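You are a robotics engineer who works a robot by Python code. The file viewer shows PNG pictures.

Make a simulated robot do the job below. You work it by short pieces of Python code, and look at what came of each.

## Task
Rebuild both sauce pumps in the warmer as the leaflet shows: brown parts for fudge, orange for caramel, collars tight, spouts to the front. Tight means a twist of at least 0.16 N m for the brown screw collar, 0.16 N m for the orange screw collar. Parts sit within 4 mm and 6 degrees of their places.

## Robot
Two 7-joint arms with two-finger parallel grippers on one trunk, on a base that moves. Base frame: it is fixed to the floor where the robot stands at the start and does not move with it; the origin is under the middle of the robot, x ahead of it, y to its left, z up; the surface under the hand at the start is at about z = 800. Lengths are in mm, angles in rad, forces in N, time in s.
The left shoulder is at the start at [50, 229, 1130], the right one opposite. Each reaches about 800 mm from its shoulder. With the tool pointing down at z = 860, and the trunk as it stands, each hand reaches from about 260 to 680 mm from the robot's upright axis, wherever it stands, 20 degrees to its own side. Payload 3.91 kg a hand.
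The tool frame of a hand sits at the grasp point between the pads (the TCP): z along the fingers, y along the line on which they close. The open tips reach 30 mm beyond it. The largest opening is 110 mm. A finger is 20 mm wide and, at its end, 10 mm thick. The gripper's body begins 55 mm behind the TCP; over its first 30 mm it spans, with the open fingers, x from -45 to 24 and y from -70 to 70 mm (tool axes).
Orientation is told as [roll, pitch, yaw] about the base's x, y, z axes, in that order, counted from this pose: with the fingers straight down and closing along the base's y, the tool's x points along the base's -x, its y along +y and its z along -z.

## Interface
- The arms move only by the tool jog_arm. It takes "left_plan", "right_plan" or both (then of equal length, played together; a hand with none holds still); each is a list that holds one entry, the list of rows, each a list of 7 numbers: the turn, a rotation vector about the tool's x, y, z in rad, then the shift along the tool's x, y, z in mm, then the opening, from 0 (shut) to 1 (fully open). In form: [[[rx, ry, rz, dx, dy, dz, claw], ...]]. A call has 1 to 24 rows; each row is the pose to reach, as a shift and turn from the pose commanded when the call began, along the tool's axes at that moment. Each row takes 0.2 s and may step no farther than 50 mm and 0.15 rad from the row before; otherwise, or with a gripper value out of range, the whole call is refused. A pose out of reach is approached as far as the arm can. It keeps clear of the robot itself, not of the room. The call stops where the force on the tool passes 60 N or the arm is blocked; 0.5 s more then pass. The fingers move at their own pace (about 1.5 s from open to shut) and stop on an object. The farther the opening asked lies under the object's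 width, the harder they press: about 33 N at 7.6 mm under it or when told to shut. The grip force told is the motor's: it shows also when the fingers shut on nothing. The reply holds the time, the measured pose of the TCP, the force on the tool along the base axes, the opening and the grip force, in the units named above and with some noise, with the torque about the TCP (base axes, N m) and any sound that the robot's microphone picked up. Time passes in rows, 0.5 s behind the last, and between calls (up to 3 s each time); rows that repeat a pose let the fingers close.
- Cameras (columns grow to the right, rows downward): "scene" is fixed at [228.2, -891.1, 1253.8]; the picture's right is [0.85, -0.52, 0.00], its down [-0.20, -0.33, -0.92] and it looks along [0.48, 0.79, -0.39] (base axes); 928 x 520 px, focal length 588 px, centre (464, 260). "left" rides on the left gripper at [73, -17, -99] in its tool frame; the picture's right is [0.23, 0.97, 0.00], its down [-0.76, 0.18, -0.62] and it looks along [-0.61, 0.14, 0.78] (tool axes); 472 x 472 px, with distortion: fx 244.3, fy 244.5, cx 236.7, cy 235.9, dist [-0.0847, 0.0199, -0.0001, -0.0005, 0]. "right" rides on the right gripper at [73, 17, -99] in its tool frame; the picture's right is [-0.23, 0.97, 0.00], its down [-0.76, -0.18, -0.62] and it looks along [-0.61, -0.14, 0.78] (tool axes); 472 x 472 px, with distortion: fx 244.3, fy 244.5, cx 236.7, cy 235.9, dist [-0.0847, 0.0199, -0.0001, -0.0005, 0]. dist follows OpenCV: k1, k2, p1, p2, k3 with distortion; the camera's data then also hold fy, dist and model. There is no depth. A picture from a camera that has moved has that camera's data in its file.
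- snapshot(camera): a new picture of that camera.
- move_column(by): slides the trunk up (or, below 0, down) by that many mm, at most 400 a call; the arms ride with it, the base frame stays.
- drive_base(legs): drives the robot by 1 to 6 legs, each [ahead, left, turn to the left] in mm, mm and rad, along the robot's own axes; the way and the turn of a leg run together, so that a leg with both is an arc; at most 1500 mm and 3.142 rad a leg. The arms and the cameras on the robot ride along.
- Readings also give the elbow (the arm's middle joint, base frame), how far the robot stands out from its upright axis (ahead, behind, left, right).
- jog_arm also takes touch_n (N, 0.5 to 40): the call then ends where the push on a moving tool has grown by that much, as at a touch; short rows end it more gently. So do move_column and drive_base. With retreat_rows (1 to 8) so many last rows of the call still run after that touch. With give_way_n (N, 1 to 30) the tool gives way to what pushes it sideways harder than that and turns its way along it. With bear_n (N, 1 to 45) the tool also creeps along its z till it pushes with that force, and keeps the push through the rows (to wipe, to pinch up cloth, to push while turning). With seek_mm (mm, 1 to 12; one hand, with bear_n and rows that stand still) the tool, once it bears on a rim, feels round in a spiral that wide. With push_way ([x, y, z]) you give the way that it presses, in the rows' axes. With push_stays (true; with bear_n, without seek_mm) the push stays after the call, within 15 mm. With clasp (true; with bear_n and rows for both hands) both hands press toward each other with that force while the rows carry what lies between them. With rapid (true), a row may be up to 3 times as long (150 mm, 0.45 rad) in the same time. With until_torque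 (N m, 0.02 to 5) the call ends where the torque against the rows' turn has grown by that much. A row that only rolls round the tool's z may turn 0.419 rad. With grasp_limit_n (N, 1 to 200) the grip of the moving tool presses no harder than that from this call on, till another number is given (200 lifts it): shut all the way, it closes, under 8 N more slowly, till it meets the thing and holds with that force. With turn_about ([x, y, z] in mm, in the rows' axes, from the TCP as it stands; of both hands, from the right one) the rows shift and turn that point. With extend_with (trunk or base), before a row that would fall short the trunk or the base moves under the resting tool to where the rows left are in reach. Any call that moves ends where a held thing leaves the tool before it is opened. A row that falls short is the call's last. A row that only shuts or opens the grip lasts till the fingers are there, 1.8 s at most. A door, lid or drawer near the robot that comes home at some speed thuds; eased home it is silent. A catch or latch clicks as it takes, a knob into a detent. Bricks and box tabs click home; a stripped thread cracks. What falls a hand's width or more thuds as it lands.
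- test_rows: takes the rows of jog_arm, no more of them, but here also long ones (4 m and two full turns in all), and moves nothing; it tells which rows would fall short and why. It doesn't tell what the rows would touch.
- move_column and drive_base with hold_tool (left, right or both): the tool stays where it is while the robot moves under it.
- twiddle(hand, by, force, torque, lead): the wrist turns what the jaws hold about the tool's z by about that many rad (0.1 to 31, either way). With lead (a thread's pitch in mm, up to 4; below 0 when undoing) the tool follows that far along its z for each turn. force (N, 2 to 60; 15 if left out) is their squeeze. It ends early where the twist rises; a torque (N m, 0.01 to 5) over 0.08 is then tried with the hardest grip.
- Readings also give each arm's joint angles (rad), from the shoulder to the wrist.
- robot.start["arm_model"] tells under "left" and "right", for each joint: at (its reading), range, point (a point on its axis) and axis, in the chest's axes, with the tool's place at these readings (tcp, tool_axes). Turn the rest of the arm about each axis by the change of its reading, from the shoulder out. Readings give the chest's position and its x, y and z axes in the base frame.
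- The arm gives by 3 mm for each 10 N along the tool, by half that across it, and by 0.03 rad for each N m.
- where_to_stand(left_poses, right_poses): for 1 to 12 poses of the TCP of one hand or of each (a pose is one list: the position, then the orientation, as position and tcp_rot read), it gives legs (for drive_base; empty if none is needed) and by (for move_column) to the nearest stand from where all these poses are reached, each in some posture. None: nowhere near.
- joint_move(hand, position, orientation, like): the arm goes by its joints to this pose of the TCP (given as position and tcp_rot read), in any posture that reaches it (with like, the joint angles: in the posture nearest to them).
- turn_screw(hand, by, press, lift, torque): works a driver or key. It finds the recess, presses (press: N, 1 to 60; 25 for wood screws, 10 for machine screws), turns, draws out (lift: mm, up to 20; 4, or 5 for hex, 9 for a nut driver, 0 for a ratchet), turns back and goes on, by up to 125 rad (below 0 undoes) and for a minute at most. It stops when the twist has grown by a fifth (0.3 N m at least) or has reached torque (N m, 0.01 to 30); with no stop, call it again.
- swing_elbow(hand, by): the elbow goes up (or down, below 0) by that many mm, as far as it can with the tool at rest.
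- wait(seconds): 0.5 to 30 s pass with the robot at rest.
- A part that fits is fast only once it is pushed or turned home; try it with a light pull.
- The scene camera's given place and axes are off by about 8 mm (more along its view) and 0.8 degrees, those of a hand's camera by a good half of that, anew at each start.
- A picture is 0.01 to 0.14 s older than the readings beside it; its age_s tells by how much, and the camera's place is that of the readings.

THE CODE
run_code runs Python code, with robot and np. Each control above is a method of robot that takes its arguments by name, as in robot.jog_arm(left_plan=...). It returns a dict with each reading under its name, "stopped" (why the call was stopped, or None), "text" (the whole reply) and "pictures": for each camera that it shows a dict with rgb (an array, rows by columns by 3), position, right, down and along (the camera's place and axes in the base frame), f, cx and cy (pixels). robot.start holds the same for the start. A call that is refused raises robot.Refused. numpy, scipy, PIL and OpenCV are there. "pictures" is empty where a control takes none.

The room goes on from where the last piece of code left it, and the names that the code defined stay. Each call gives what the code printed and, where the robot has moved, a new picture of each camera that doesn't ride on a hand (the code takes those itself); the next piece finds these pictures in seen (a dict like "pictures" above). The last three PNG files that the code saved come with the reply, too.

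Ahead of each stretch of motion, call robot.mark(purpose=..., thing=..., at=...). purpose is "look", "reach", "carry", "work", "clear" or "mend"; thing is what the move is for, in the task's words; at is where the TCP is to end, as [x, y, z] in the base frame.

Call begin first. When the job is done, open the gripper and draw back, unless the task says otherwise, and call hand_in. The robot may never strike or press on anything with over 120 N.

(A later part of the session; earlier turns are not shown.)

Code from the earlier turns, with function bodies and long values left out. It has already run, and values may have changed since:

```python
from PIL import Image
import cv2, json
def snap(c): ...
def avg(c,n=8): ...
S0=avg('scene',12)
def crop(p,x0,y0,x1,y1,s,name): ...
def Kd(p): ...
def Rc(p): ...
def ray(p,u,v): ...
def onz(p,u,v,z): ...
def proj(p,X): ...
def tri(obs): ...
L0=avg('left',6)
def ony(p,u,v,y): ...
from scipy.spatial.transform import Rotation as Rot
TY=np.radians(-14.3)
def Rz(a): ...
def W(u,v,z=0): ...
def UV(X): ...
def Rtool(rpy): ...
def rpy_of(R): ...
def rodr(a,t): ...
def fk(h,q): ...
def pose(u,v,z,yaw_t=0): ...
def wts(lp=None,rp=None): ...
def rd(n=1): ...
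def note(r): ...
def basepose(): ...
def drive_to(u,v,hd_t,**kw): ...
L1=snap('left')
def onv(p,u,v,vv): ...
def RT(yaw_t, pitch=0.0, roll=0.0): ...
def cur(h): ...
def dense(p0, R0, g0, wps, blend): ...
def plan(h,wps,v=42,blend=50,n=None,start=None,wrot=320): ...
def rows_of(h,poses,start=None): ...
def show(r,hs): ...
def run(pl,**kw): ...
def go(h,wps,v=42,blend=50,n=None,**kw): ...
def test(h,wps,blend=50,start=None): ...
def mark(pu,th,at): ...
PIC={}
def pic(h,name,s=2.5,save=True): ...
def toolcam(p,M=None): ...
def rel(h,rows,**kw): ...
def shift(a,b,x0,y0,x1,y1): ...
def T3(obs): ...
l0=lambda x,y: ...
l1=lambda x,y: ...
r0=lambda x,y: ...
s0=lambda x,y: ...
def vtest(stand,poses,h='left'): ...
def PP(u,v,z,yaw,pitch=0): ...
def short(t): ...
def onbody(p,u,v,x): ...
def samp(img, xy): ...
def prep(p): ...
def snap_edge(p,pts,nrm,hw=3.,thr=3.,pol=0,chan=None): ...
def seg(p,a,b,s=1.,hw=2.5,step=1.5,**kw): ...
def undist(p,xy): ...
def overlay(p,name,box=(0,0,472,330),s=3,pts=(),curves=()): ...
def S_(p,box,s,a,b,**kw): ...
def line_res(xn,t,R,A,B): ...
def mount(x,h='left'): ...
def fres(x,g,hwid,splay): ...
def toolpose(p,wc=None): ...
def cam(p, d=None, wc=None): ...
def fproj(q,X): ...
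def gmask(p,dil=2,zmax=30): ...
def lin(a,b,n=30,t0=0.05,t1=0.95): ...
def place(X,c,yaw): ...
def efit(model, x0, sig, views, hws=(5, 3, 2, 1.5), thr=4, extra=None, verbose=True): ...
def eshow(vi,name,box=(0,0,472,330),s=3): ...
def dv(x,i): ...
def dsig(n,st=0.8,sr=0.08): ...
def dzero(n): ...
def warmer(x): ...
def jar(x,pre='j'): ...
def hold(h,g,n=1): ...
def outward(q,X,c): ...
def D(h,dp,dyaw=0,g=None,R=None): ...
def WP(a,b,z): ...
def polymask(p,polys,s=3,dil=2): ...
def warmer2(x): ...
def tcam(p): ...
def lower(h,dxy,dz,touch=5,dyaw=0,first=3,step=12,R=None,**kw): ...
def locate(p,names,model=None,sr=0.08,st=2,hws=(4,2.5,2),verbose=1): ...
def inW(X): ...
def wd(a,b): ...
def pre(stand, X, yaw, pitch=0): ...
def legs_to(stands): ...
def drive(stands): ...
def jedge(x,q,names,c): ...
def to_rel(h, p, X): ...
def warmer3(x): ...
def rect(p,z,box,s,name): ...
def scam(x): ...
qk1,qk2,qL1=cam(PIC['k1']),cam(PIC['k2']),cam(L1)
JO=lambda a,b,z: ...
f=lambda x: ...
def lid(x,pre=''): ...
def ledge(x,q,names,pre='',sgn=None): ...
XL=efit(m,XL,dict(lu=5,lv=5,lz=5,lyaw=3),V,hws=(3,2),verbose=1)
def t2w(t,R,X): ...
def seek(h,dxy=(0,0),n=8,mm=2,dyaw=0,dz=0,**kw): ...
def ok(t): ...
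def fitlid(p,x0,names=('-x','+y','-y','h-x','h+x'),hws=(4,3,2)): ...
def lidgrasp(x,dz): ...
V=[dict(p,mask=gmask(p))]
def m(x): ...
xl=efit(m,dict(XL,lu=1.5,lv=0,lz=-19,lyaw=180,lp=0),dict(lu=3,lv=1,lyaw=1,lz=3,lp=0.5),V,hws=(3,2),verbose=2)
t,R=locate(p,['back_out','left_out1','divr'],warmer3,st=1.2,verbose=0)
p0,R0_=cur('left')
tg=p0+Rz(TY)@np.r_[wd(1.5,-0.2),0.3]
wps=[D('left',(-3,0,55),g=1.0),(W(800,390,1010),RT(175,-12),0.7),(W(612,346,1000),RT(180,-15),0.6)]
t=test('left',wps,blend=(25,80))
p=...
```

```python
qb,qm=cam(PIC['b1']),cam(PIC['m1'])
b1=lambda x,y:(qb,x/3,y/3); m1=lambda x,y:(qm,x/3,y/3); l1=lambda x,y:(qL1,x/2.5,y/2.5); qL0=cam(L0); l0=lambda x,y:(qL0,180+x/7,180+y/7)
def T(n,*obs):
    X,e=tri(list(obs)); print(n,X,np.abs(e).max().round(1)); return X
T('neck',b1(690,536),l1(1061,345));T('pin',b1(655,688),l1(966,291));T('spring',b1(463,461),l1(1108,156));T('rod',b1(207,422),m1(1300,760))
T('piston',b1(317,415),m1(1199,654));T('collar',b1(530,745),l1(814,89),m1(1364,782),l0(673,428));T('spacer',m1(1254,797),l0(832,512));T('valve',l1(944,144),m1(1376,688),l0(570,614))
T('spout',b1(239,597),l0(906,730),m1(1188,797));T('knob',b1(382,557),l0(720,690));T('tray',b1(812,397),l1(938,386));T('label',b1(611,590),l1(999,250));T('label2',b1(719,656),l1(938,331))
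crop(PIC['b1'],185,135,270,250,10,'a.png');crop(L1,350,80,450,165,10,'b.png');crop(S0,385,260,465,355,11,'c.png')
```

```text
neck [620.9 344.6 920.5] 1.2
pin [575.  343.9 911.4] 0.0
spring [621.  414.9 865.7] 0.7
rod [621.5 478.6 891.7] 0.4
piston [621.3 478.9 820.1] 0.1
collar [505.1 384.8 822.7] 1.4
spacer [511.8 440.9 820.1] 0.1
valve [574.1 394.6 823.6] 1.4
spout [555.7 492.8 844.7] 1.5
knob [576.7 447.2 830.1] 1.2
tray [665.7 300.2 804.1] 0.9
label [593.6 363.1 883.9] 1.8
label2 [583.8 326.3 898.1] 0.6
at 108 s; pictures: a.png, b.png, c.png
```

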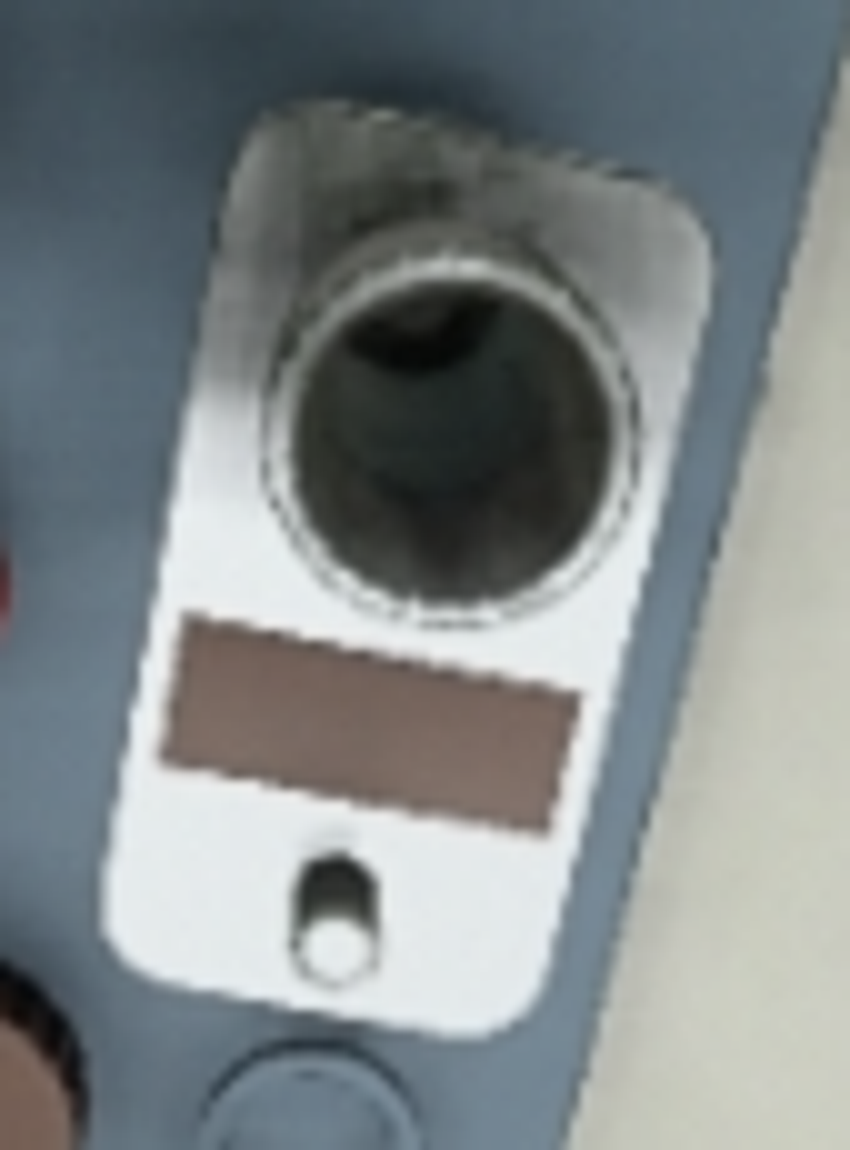

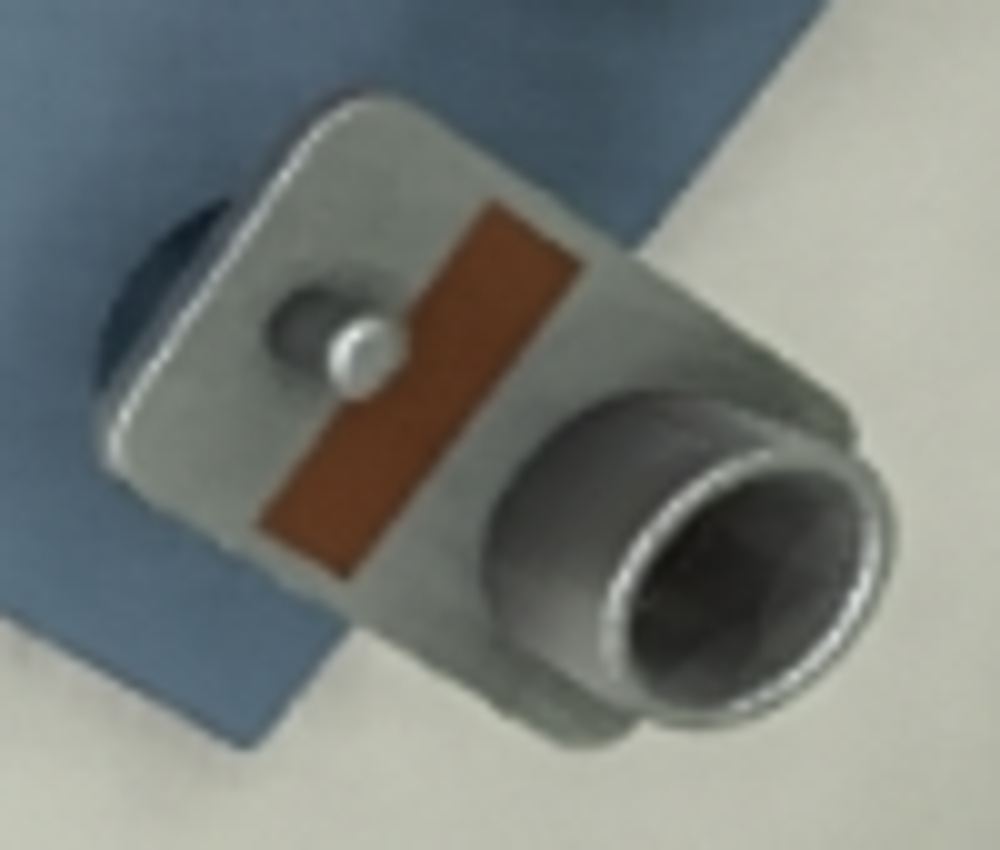

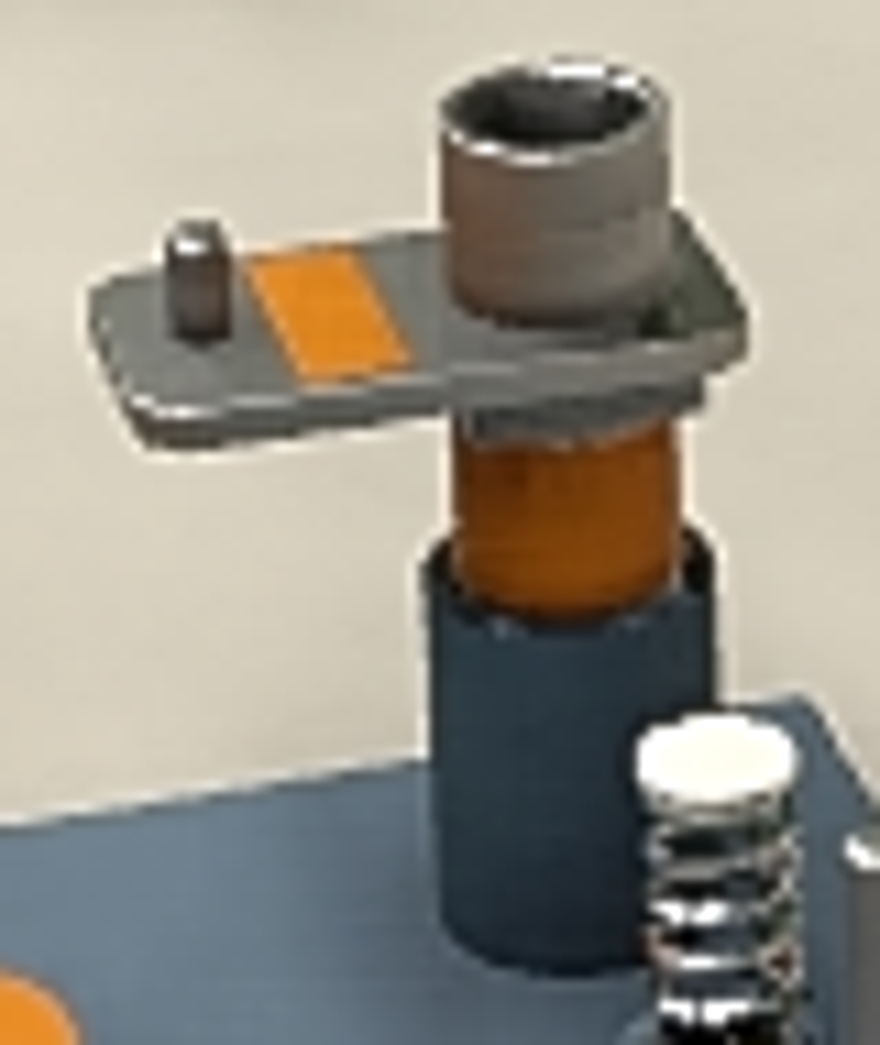

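```python
def circ(r,z,c=(0,0),a0=0,a1=360,n=48):
    a=np.radians(np.linspace(a0,a1,n,endpoint=(a1-a0<359))); return np.c_[c[0]+r*np.cos(a),c[1]+r*np.sin(a),a*0+z]
def posed(E,x,pre):
    R=Rot.from_euler('xy',[x.get(pre+'r',0),x.get(pre+'p',0)],degrees=True).as_matrix()
    return {k:place(v@R.T,(x[pre+'u'],x[pre+'v'],x[pre+'z']),x.get(pre+'yaw',0)) for k,v in E.items()}
def body(x):
    # origin: neck axis at plate top; +x to the back
    w=x['pw']/2;f=-x['pf'];b=x['pb'];c=7;l=x['lbw']/2;l0=-x['lb0'];l1=-x['lb1'];ph=(-x['po'],0)
    E={'p+y':lin((f+c,w,0),(b-c,w,0)),'p-y':lin((f+c,-w,0),(b-c,-w,0)),'p-x':lin((f,-w+c,0),(f,w-c,0),16),'p+x':lin((b,-w+c,0),(b,w-c,0),16),
       'l0':lin((l0,-l,0),(l0,l,0),20),'l1':lin((l1,-l,0),(l1,l,0),20),'l+y':lin((l0,l,0),(l1,l,0),8,.15,.85),'l-y':lin((l0,-l,0),(l1,-l,0),8,.15,.85),
       'bore':circ(x['ri'],x['nh']),'neck':circ(x['ro'],x['nh']),'pin':circ(x['pr'],x['ph'],ph,n=20)}
    return posed(E,x,'b')
XB=dict(bu=620.9,bv=344.6,bz=898,byaw=0.8,br=0,bp=0,pw=42,pf=58,pb=22,lbw=36,lb0=23,lb1=37,po=46,ri=12.5,ro=15,nh=22.5,pr=4,ph=13)
V=[PIC['b1'],L1]
def m(x):
    E=body(x); o=lambda ks:{k:((E[k],dict(pol=-1)) if k=='bore' else E[k]) for k in ks}
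    return [(cam(V[0],dv(x,0)),o(['p+y','p-y','p-x','p+x','l0','l1','l+y','l-y','bore'])),(cam(V[1],dv(x,1)),o(['p+y','l0','l1','l+y','l-y','bore']))]
q=cam(V[0]);uv=fproj(q,circ(12,920,(621,345)));print(np.cross(np.r_[uv[1]-uv[0],0],np.r_[uv[0]-uv.mean(0),0]))
x=efit(m,dict(XB,**dzero(2)),dict(bu=3,bv=3,bz=4,byaw=3,br=1,bp=1,pw=4,pf=4,pb=4,lbw=4,lb0=4,lb1=4,ri=2,nh=4,**dsig(2,0.8)),V,hws=(3.5,2.5,2,1.5),verbose=2)
eshow(0,'a.png',(185,135,270,250),9);eshow(1,'b.png',(350,80,450,165),9)
```

```text
[ 0.   0.  33.2]
bu=620.60(0.72)  bv=344.03(0.59)  bz=898.30(1.32)  byaw=-0.14(0.14)  br=0.09(0.23)  bp=-0.25(0.52)  pw=41.55(0.25)  pf=57.85(0.43)  pb=21.42(0.32)  lbw=36.00(0.24)  lb0=22.92(0.25)  lb1=36.94(0.28)  ri=13.93(0.10)  nh=22.45(0.34)  d0x=0.02(0.76)  d0y=0.56(0.58)  d0z=0.31(0.69)  d0a=0.01(0.08)  d0b=-0.01(0.08)  d0c=0.01(0.08)  d1x=-0.00(0.77)  d1y=-0.52(0.59)  d1z=-0.32(0.69)  d1a=-0.02(0.08)  d1b=0.02(0.08)  d1c=-0.02(0.08)
0p+y:n30,+0.00,0.16  0p-y:n30,+0.01,0.15  0p-x:n16,+0.01,0.13  0p+x:n16,+0.11,0.77  0l0:n20,-0.03,0.14  0l1:n20,+0.01,0.17  0l+y:n8,-0.04,0.09  0l-y:n8,+0.05,0.13  0bore:n41,+0.07,0.15  1p+y:n30,-0.01,0.12  1l0:n20,+0.03,0.05  1l1:n16,-0.03,0.33  1l+y:n8,+0.01,0.08  1l-y:n8,-0.00,0.07  1bore:n35,-0.11,0.29
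at 108 s; pictures: a.png, b.png
```

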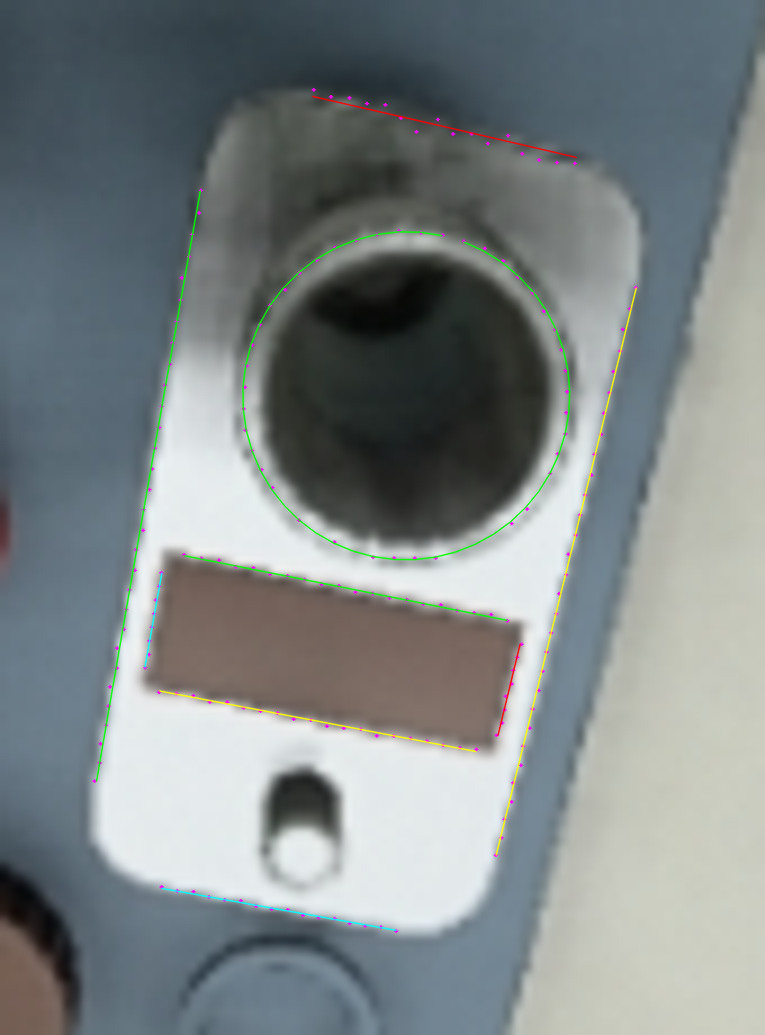

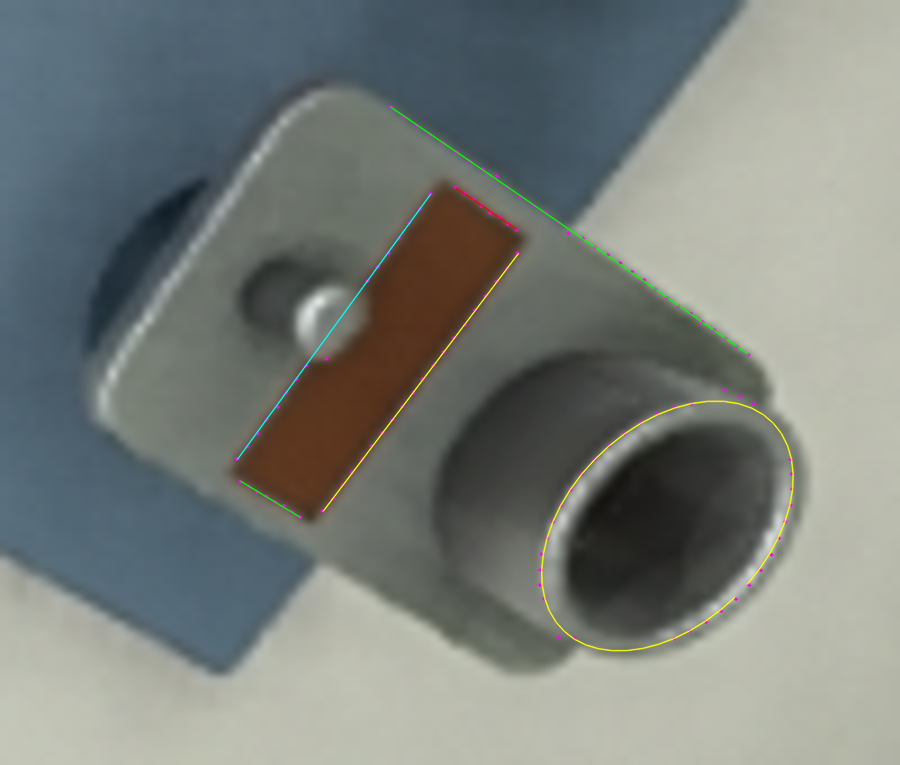

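```python
def m(x):
    E=body(x); o=lambda ks:{k:((E[k],dict(pol=1)) if k=='bore' else E[k]) for k in ks}
    return [(cam(V[0],dv(x,0)),o(['p+y','p-y','p-x','l0','l1','l+y','l-y','bore'])),(cam(V[1],dv(x,1)),o(['p+y','l0','l1','l+y','l-y','bore']))]
x=efit(m,dict(x,ri=12.4,bp=0,br=0),dict(bu=3,bv=3,bz=4,byaw=3,br=1,bp=0.5,pw=4,pf=4,lbw=4,lb0=4,lb1=4,ri=2,nh=4,**dsig(2,0.8)),V,hws=(2,1.5),verbose=1)
XB={k:x[k] for k in XB};d0=dv(x,0)
def grasp_tcp(G,R,depth):
    # TCP so that the point G (table frame) lies on the tool axis, depth mm past the TCP
    return np.array(G,float)-UV(R[:,2])*depth
RR=RT(180+XB['byaw'],-15)
G=np.array([XB['bu'],XB['bv'],XB['bz']+14.5])-d0[:3]
tg=to_rel('left',PIC['b1'],grasp_tcp(G,RR,20.6));mark('reach','brown pump body',tg)
ps=plan('left',[(tg+[0,0,30],RR,0.5),(tg,RR,0.5)],v=20,blend=10)
r=run({'left':ps})
p=pic('left','b2',3,False)
def fitbody(p,x0,q=None,sig=None,names=('p+y','p-y','p-x','l0','l1','l+y','l-y','bore'),hws=(4,2.5,1.5),verbose=1):
    def m(x):
        E=body(x); return [(q or cam(p),{k:((E[k],dict(pol=1)) if k=='bore' else E[k]) for k in names})]
    return efit(m,x0,sig or dict(bu=3,bv=3,bz=3,byaw=3,br=0.5,bp=0.5),[p],hws=hws,verbose=verbose)
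x=fitbody(p,XB);eshow(0,'a.png',(120,100,380,300),5)
t,R=toolpose(p);print('G in tool',R.T@(np.array([x['bu'],x['bv'],x['bz']+14.5])-t))
```

```text
bu=620.30(0.70)  bv=344.10(0.59)  bz=898.42(1.29)  byaw=-0.09(0.15)  br=0.20(0.21)  bp=0.56(0.39)  pw=41.44(0.24)  pf=57.05(0.39)  lbw=35.91(0.24)  lb0=22.43(0.22)  lb1=36.41(0.26)  ri=12.24(0.08)  nh=23.61(0.31)  d0x=-0.05(0.76)  d0y=0.53(0.58)  d0z=-0.16(0.68)  d0a=0.01(0.08)  d0b=-0.00(0.08)  d0c=0.01(0.08)  d1x=0.09(0.77)  d1y=-0.49(0.59)  d1z=0.15(0.68)  d1a=-0.02(0.08)  d1b=-0.01(0.08)  d1c=-0.03(0.07)
n 310 med|r| 0.1
left uvz [615.8 345.8 932.1] rpy [ -0.2  14.8 180. ] F [-0.1 -1.1 -0.2] M [0.0, -0.02, 0.0] w 55.5 gf 0.2 q [-0.13, 2.22, -0.24, 2.42, -1.57, 1.04, 2.43] elb [ 702.3  529.6 1310.5]
  t 109.0 stopped None {"left joints allow a turn about the tool's z of": [5.411, -0.524]}
b2 mount [ 72.7 -16.3 -99.1]
bu=620.78(0.13)  bv=343.74(0.07)  bz=899.62(0.31)  byaw=-0.03(0.14)  br=0.27(0.18)  bp=0.26(0.17)
n 161 med|r| 0.29
G in tool [ 0.4  1.8 18.7]
at 109 s; pictures: scene, a.png
```

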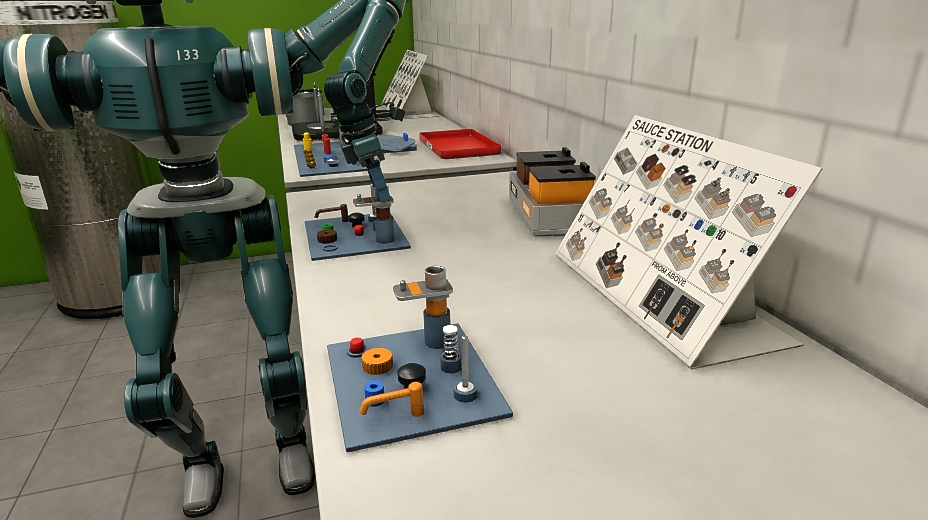

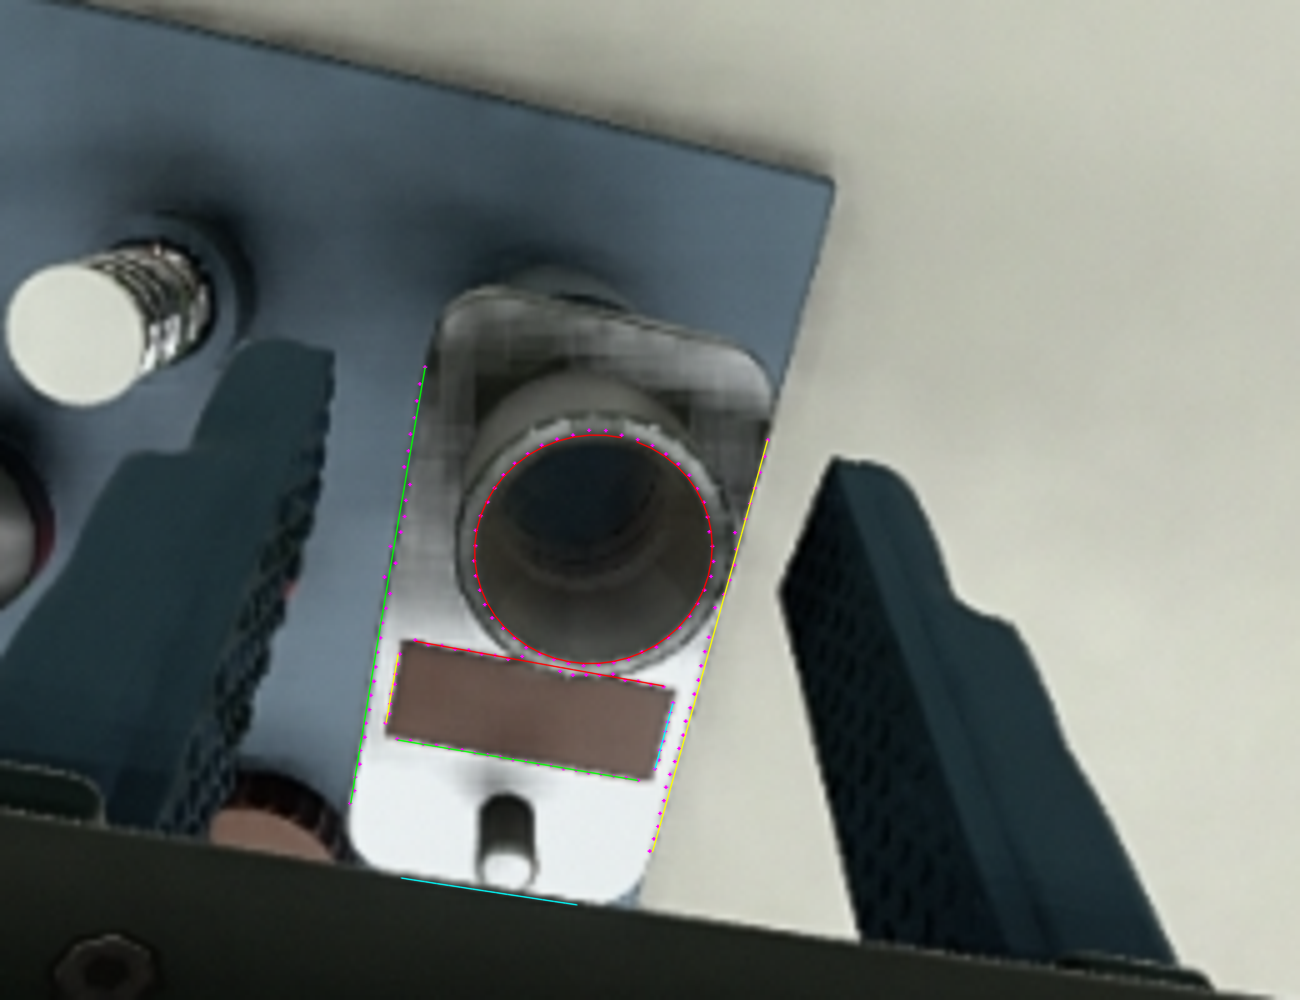

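```python
r=rel('left',[[0,0,0,0.3,1.8,-0.8,0.42],[0,0,0,0.3,1.8,-0.8,0.0]])
p=pic('left','b3',3,False)
V=[PIC['b1'],L1,PIC['b2']]
def m(x):
    E=body(x); o=lambda ks:{k:((E[k],dict(pol=1)) if k=='bore' else E[k]) for k in ks}
    return [(cam(V[0],dv(x,0)),o(['p+y','p-y','p-x','l0','l1','l+y','l-y','bore'])),(cam(V[1],dv(x,1)),o(['p+y','l0','l1','l+y','l-y','bore'])),(cam(V[2],dv(x,2)),o(['p+y','p-y','l1','l+y','l-y','bore']))]
x=efit(m,dict(XB,bp=0,br=0,**dzero(3)),dict(bu=3,bv=3,bz=4,byaw=3,br=0.3,bp=0.3,pw=4,pf=4,lbw=4,lb0=4,lb1=4,ri=2,nh=4,**dsig(3,0.8)),V,hws=(2,1.5),verbose=1)
XB={k:x[k] for k in XB}
def lcam(p):
    # camera in a level frame at the TCP (table axes)
    q=cam(p);q['position']=q['position']-toolpose(p)[0];return q
x3=fitbody(p,XB,names=('p+y','p-y','l1','l+y','l-y','bore'));eshow(0,'a.png',(120,100,380,300),4)
t,R=toolpose(p);GB=R.T@(np.array([x3['bu'],x3['bv'],x3['bz']])-t);print('plate centre in tool',GB)
RR=RT(168.8,-15)
hF=WP(-1.5+12,75,0);tg=W(hF[0],hF[1],924.5+94+12)-RR@GB
wps=[D('left',(0,0,100)),(W(800,400,1075),RT(174,-15),None),(tg+[0,0,12],RR,None),(tg,RR,None)]
t=test('left',wps,blend=(30,80,10))
```

```text
left uvz [615.  343.5 934.3] rpy [ -0.2  15.  179.5] F [ 0.1 -0.7 -0.3] M [-0.01, -0.02, 0.0] w 28.2 gf 33.5 q [-0.13, 2.22, -0.23, 2.41, -1.57, 1.04, 2.42] elb [ 705.3  529.  1311.3]
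  t 109.9 stopped None {"left joints allow a turn about the tool's z of": [5.411, -0.524]}
b3 mount [ 74.2 -17.1 -95.9]
bu=620.54(0.51)  bv=343.98(0.47)  bz=899.19(0.98)  byaw=-0.12(0.11)  br=0.16(0.14)  bp=0.24(0.26)  pw=41.18(0.21)  pf=57.08(0.33)  lbw=35.81(0.20)  lb0=22.49(0.18)  lb1=36.44(0.20)  ri=12.31(0.07)  nh=23.64(0.25)  d0x=-0.04(0.54)  d0y=0.36(0.48)  d0z=-0.18(0.58)  d0a=0.02(0.08)  d0b=-0.01(0.08)  d0c=-0.00(0.07)  d1x=0.30(0.75)  d1y=-0.63(0.51)  d1z=0.56(0.64)  d1a=-0.03(0.08)  d1b=-0.04(0.08)  d1c=-0.03(0.07)  d2x=-0.28(0.56)  d2y=0.29(0.47)  d2z=-0.41(0.56)  d2a=-0.00(0.08)  d2b=0.01(0.08)  d2c=0.01(0.07)
n 453 med|r| 0.13
bu=621.38(0.23)  bv=343.66(0.16)  bz=900.56(0.54)  byaw=-0.68(0.29)  br=0.19(0.34)  bp=-0.06(0.22)
n 70 med|r| 0.09
plate centre in tool [-3.  -0.2 32.8]
16 every row is in reach
at 110 s; pictures: scene, a.png
```

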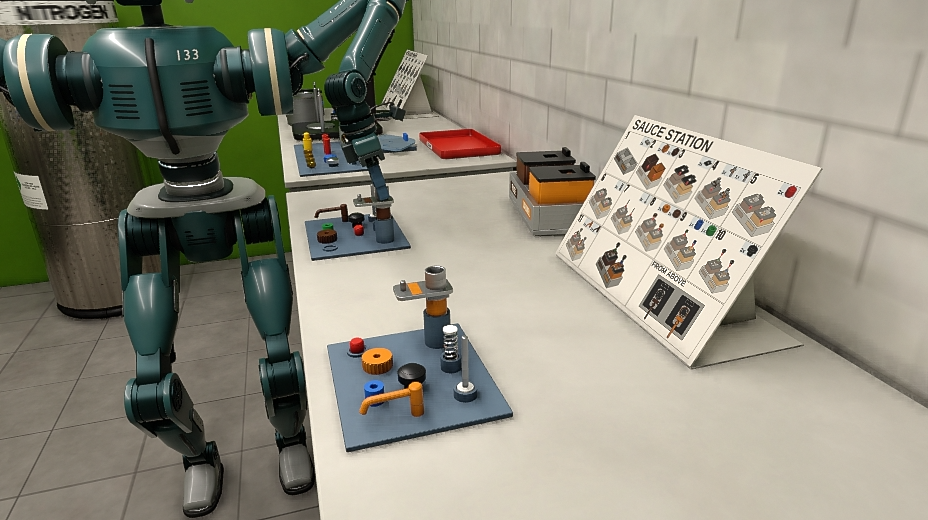

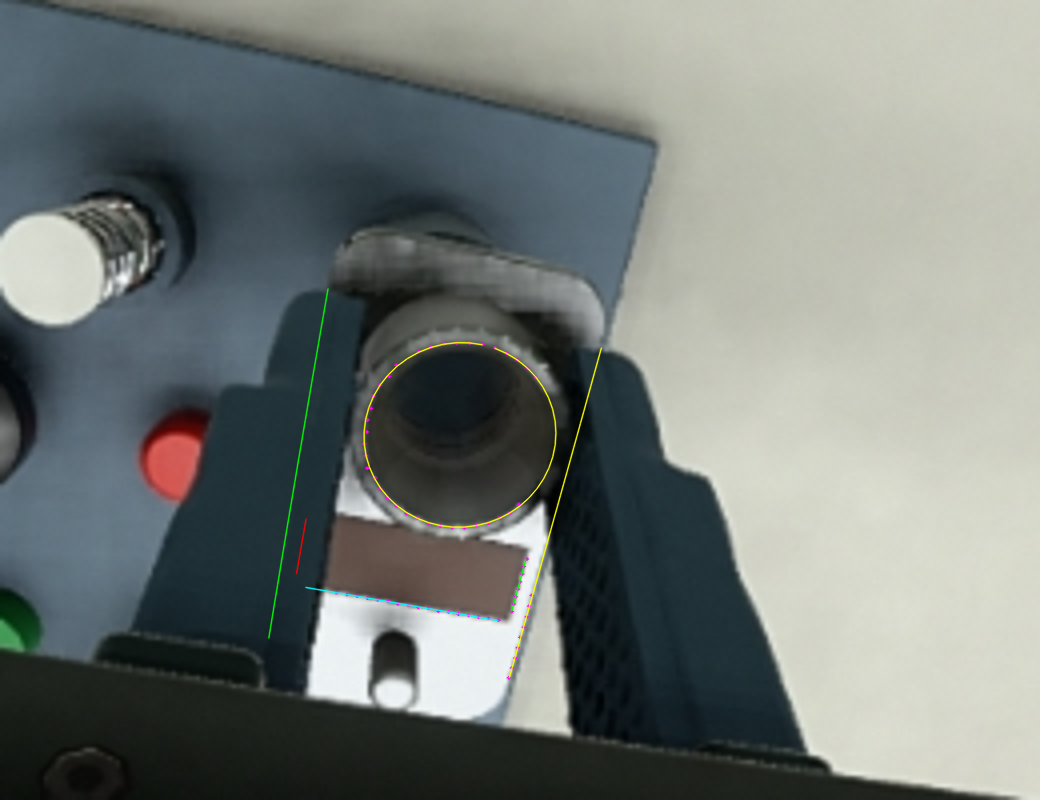

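```python
mark('carry','brown pump body',W(hF[0],hF[1],930.5)-RR@GB)
r=go('left',wps,v=40,blend=(30,80,10))
p=pic('left','b4',3)
S4=snap('scene');crop(S4,505,105,615,215,9,'b.png')
```

```text
left uvz [1046.2  472.6 1062.7] rpy [ -0.2  15.1 168.8] F [-0.5 -0.3 -2.6] M [0.01, -0.03, 0.0] w 28.2 gf 33.0 q [0.69, 2.02, -0.97, 0.94, -1.27, 1.36, 0.43] elb [ 741.2  640.8 1232.6]
  t 113.6 stopped None {"left joints allow a turn about the tool's z of": [3.316, -2.618]}
b4 mount [ 73.9 -15.7 -97. ]
at 114 s; pictures: scene, b4.png, b.png
```

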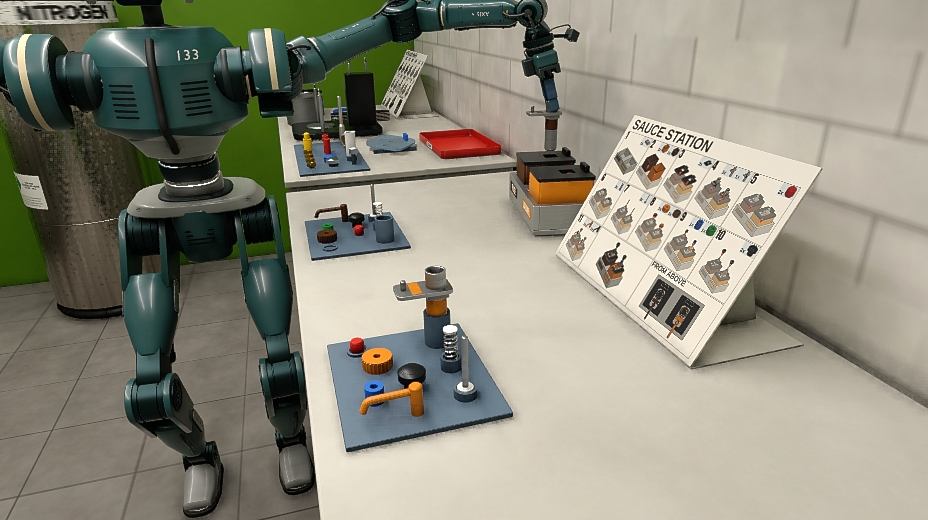

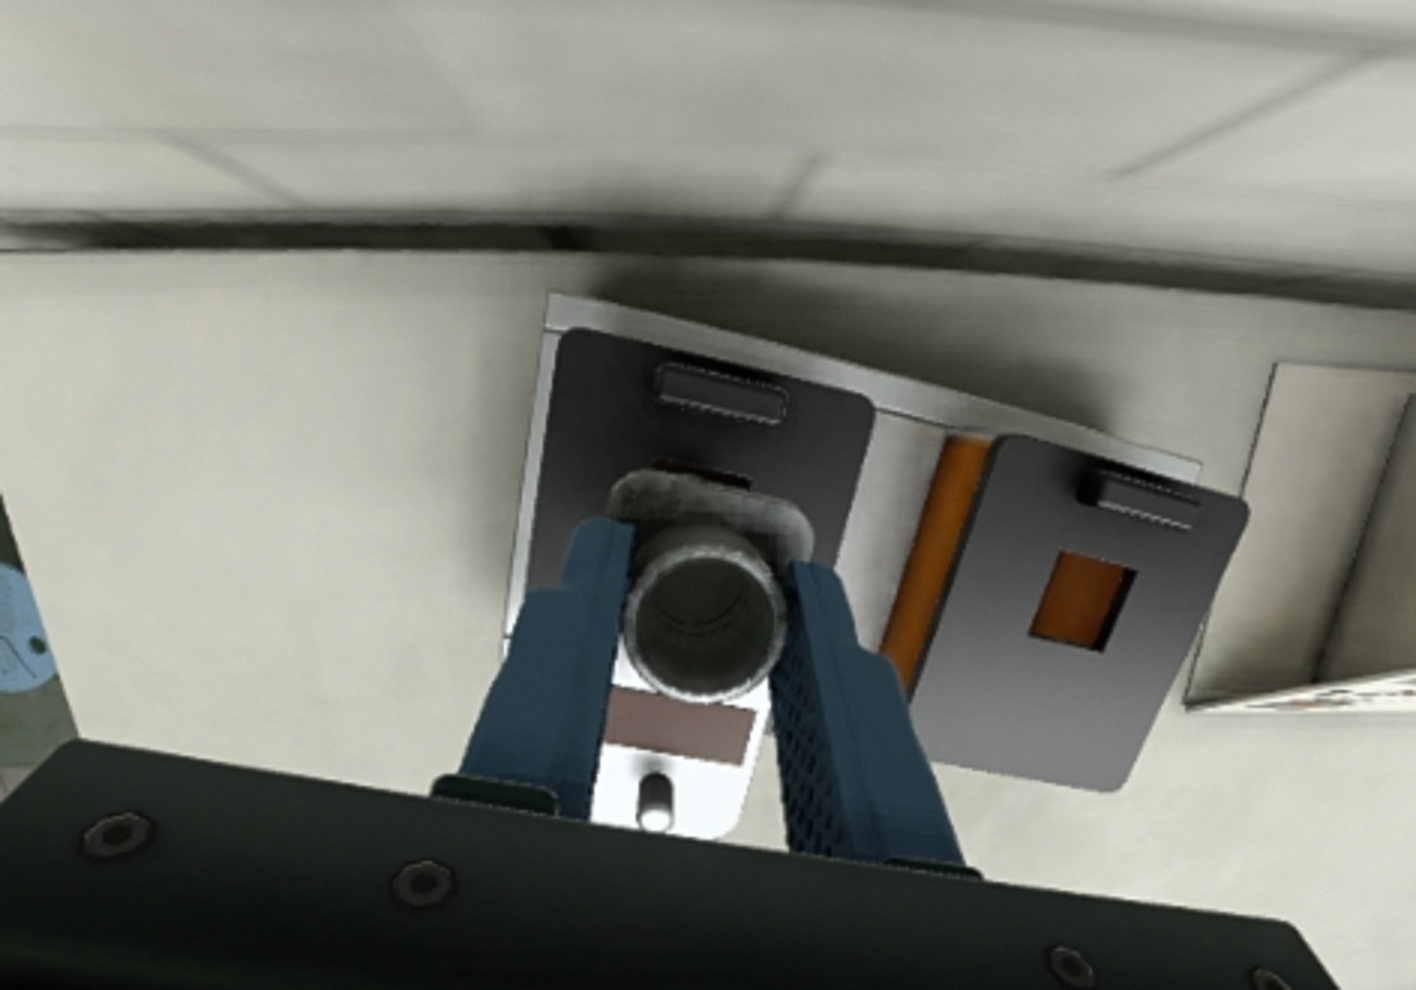

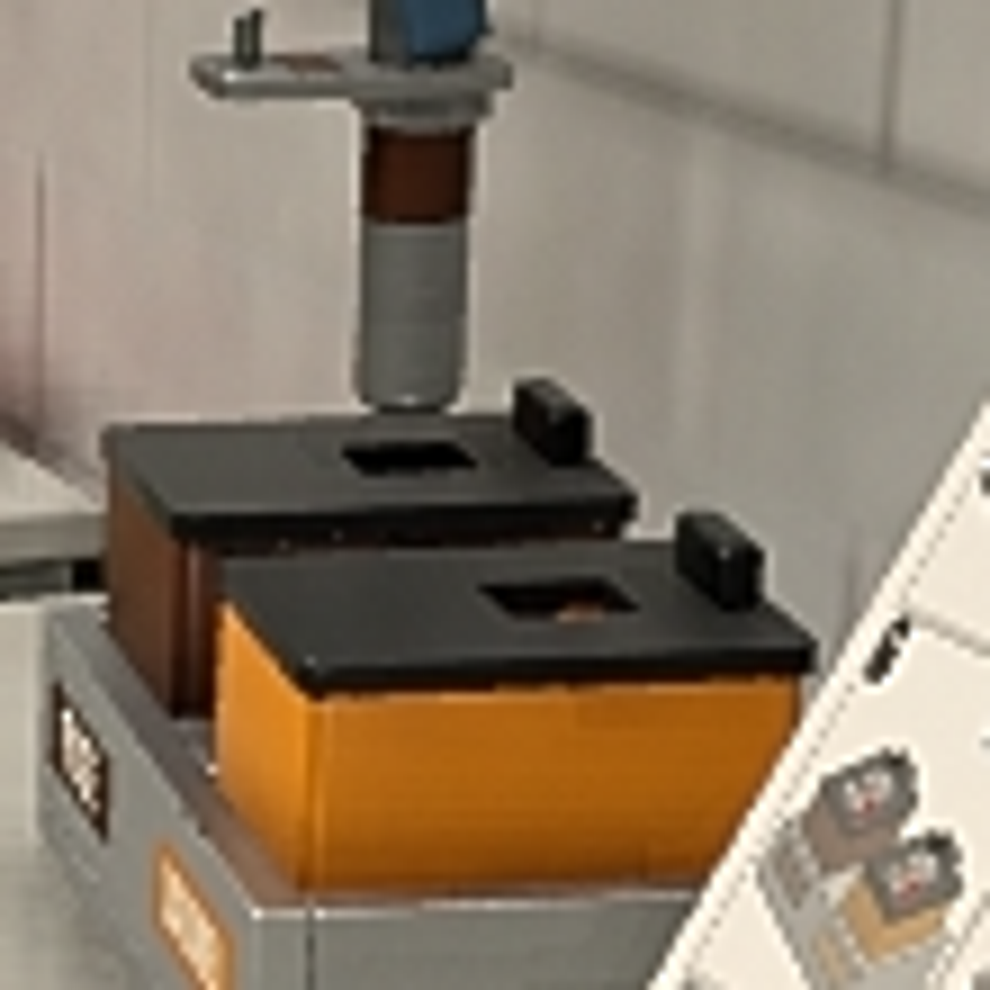

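```python
p=PIC['b4'];p['mask']=polymask(p,[[(603,490),(630,468),(815,505),(812,560),(735,840),(585,820)]],dil=1)
cF_=WP(-1.5,75,924.5);cC_=WP(0,-73.5,924.3)
XLL=dict(ll=124,lw=104,hs=33,ho=12,Flu=cF_[0],Flv=cF_[1],Flz=924.5,Flyaw=-11.2,Clu=cC_[0],Clv=cC_[1],Clz=924.3,Clyaw=-11.5)
def lidsE(x,q,Fn,Cn):
    E={'F'+k:v for k,v in ledge(x,q,Fn,'F').items()};E.update({'C'+k:v for k,v in ledge(x,q,Cn,'C',sgn={'+y':-1}).items()});return E
def m(x):
    q=cam(p); return [(q,lidsE(x,q,['+x','+y','-y'],['+x','-y','-x','h+x','h-x','h+y']))]
x=efit(m,XLL,dict(Flu=3,Flv=3,Flz=2,Flyaw=1,Clu=3,Clv=3,Clz=2,Clyaw=1),[p],hws=(4,2.5,2),verbose=2,extra=lambda x:[(x['Flz']-x['Clz'])/0.3])
eshow(0,'a.png',(150,80,430,290),5)
XLL=x
def hole(x,pre): return place([[12,0,0]],(x[pre+'lu'],x[pre+'lv'],x[pre+'lz']),x[pre+'lyaw'])[0]
p['mask']=gmask(p,dil=1)
t,R=toolpose(p);c=t+R@GB
xb=fitbody(p,dict(XB,bu=c[0],bv=c[1],bz=c[2],byaw=-11.3),names=('p-y','l1','l-y','bore','p+x'),sig=dict(bu=1,bv=1,bz=0.5,byaw=3,br=0.2,bp=0.3),verbose=2)
eshow(0,'b.png',(180,140,290,290),7)
print('hole',hole(XLL,'F'),'body',xb['bu'],xb['bv'],xb['bz'],'tool rpy',np.degrees(rpy_of(R)), 'GB',c)
```

```text
Flu=1039.37(0.09)  Flv=469.78(0.12)  Flz=923.06(0.32)  Flyaw=-10.92(0.17)  Clu=1011.61(0.09)  Clv=324.97(0.22)  Clz=923.09(0.28)  Clyaw=-11.49(0.15)
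0F+x:n30,-0.01,0.13  0F+y:n19,-0.01,0.17  0F-y:n12,+0.04,0.11  0C+x:n30,-0.07,0.11  0C-y:n29,+0.05,0.36  0C-x:n21,-0.09,0.15  0Ch+x:n16,+0.15,0.15  0Ch-x:n16,+0.11,0.11  0Ch+y:n16,-0.00,0.07
bu=1052.30(0.10)  bv=470.80(0.11)  bz=1029.77(0.26)  byaw=-11.76(0.22)  br=0.21(0.18)  bp=-0.37(0.15)
0p-y:n10,+0.08,0.17  0l1:n17,-0.03,0.14  0l-y:n8,+0.03,0.08  0bore:n38,+0.24,0.39  0p+x:n16,-0.32,0.34
hole [1051.2  467.5  923.1] body 1052.299715683147 470.7999627426845 1029.7682373201626 tool rpy [ -0.2  15.1 168.8] GB [1052.2  470.9 1029.5]
at 114 s; pictures: a.png, b.png
```

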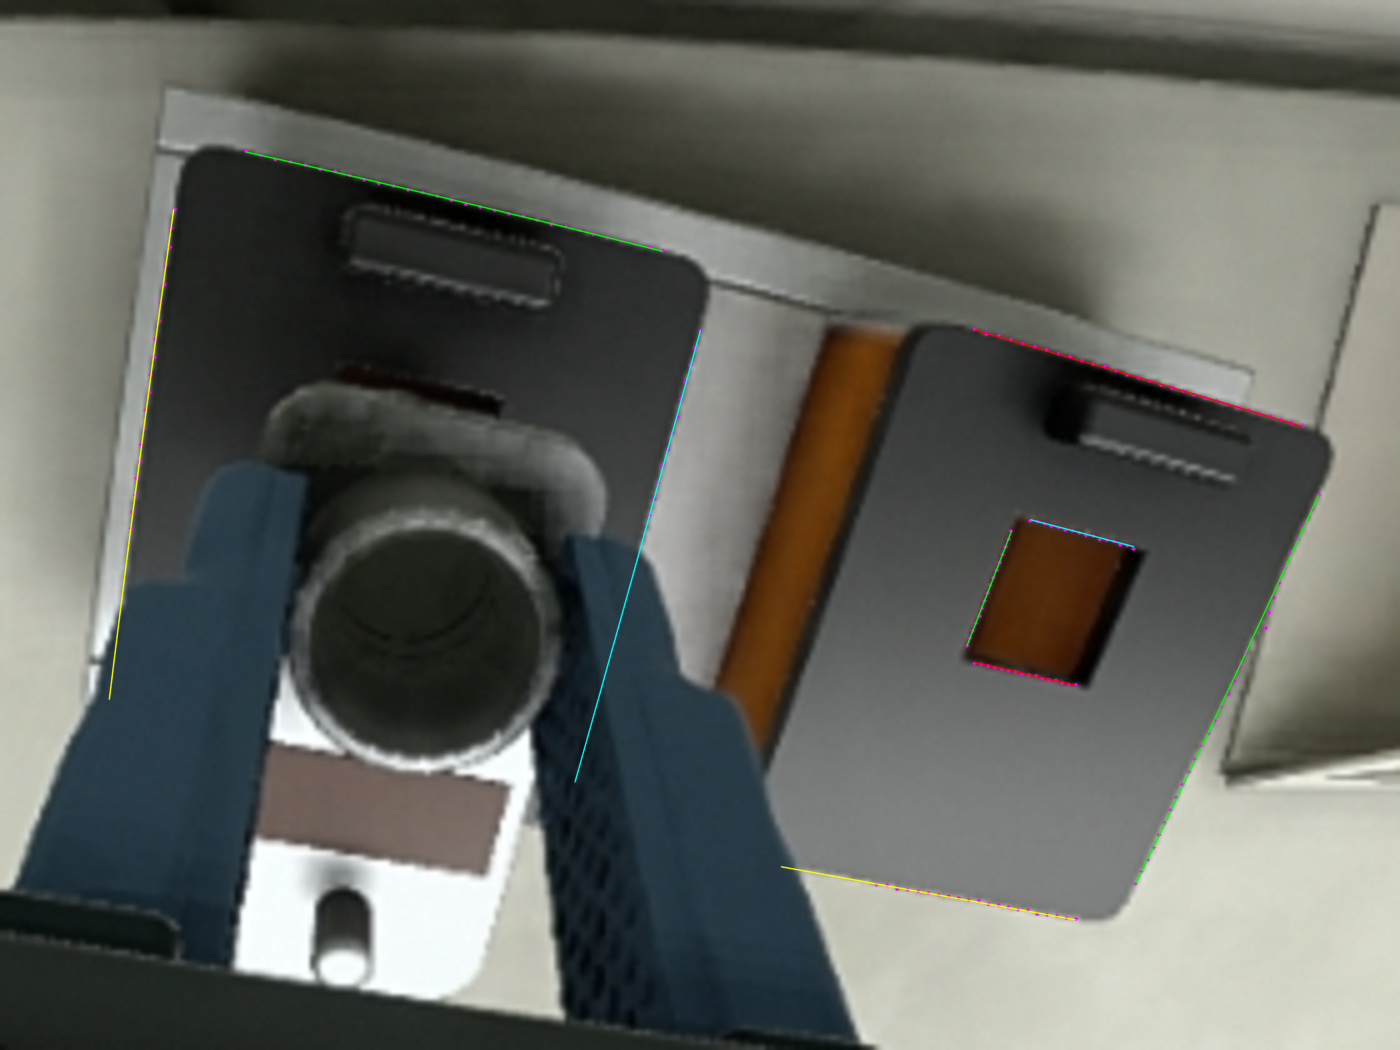

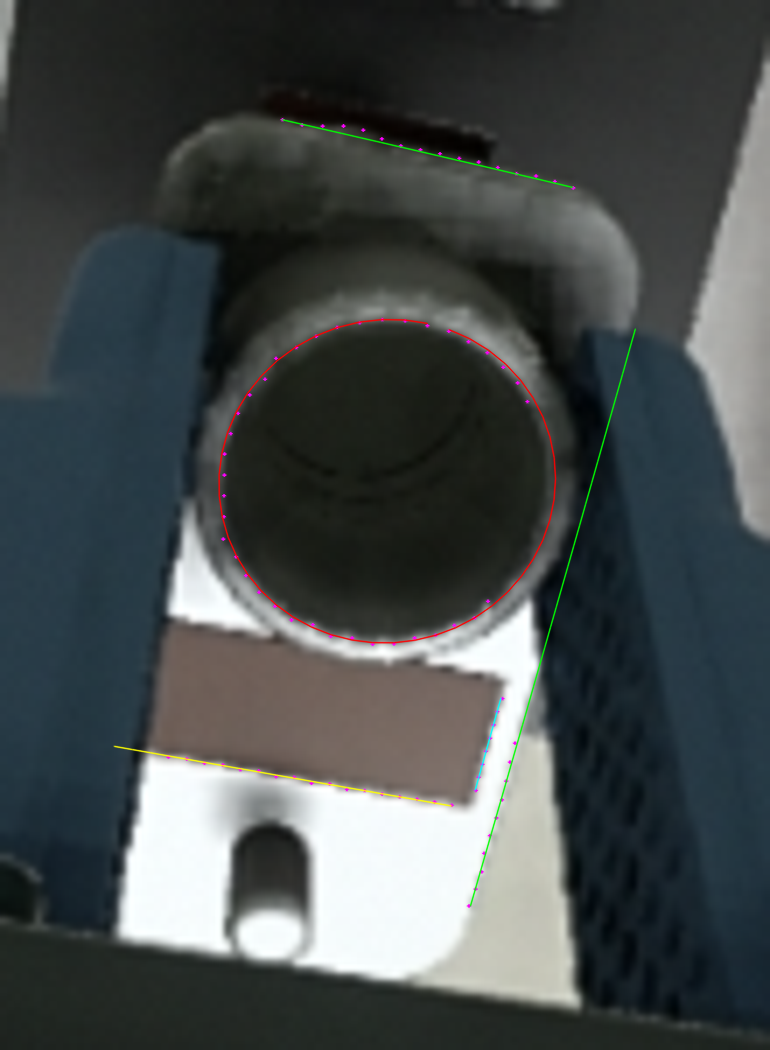

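```python
r=lower('left',(-1.1,-3.3),89,touch=5,dyaw=0.7,first=5,step=17)
def body_check(nm,pre,Fn,Cn):
    global XLL
    p=pic('left',nm,3,False);t,R=toolpose(p);c=t+R@GB
    p['mask']=gmask(p,dil=1)
    xb=fitbody(p,dict(XB,bu=c[0],bv=c[1],bz=c[2],byaw=np.degrees(rpy_of(R))[2]-180.3),names=('p-y','l1','l-y','bore'),sig=dict(bu=0.5,bv=0.5,bz=0.3,byaw=3,br=0.1,bp=0.1),verbose=1)
    q=cam(p);E=body(xb);hull=cv2.convexHull(fproj(q,np.vstack([E[k] for k in ('p+y','p-y','p-x','p+x','bore')])).astype(np.float32))[:,0]
    p['mask']=polymask(p,[hull],s=1,dil=3)
    def m(x):
        return [(q,lidsE(x,q,Fn,Cn))]
    o='C' if pre=='F' else 'F'
    x=efit(m,XLL,{pre+'lu':3,pre+'lv':3,pre+'lz':2,pre+'lyaw':1},[p],hws=(6,3,2),verbose=2)
    eshow(0,'a.png')
    d=hole(x,pre)-[xb['bu'],xb['bv'],xb['bz']];dy=x[pre+'lyaw']-xb['byaw']
    print('hole - body',d,'dyaw',round(dy,2),'lid in warmer',inW((x[pre+'lu'],x[pre+'lv'],x[pre+'lz'])));return d,dy
d,dy=body_check('b5','F',['+x','+y','-y'],[])
```

```text
left uvz [1043.7  468.   974.1] rpy [ -0.1  15.2 169.7] F [-0.3 -0.4 -1.8] M [0.0, -0.01, 0.0] w 28.2 gf 32.5 q [0.81, 1.97, -1.25, 1.04, -1.26, 1.15, 0.51] elb [ 748.1  640.7 1207.9]
  t 117.5 stopped None {"left joints allow a turn about the tool's z of": [3.491, -2.618]}
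b5 mount [ 74.1 -16.6 -98.1]
bu=1049.46(0.10)  bv=466.77(0.09)  bz=941.06(0.24)  byaw=-10.68(0.21)  br=0.18(0.10)  bp=0.12(0.09)
n 73 med|r| 0.21
Flu=1038.54(0.06)  Flv=469.83(0.07)  Flz=922.89(0.20)  Flyaw=-10.90(0.10)
0F+x:n30,-0.00,0.10  0F+y:n22,+0.00,0.22  0F-y:n13,-0.02,0.08
hole - body [  0.9   0.8 -18.2] dyaw -0.22 lid in warmer [ -0.8  73.2 922.9]
at 118 s; pictures: scene, a.png
```

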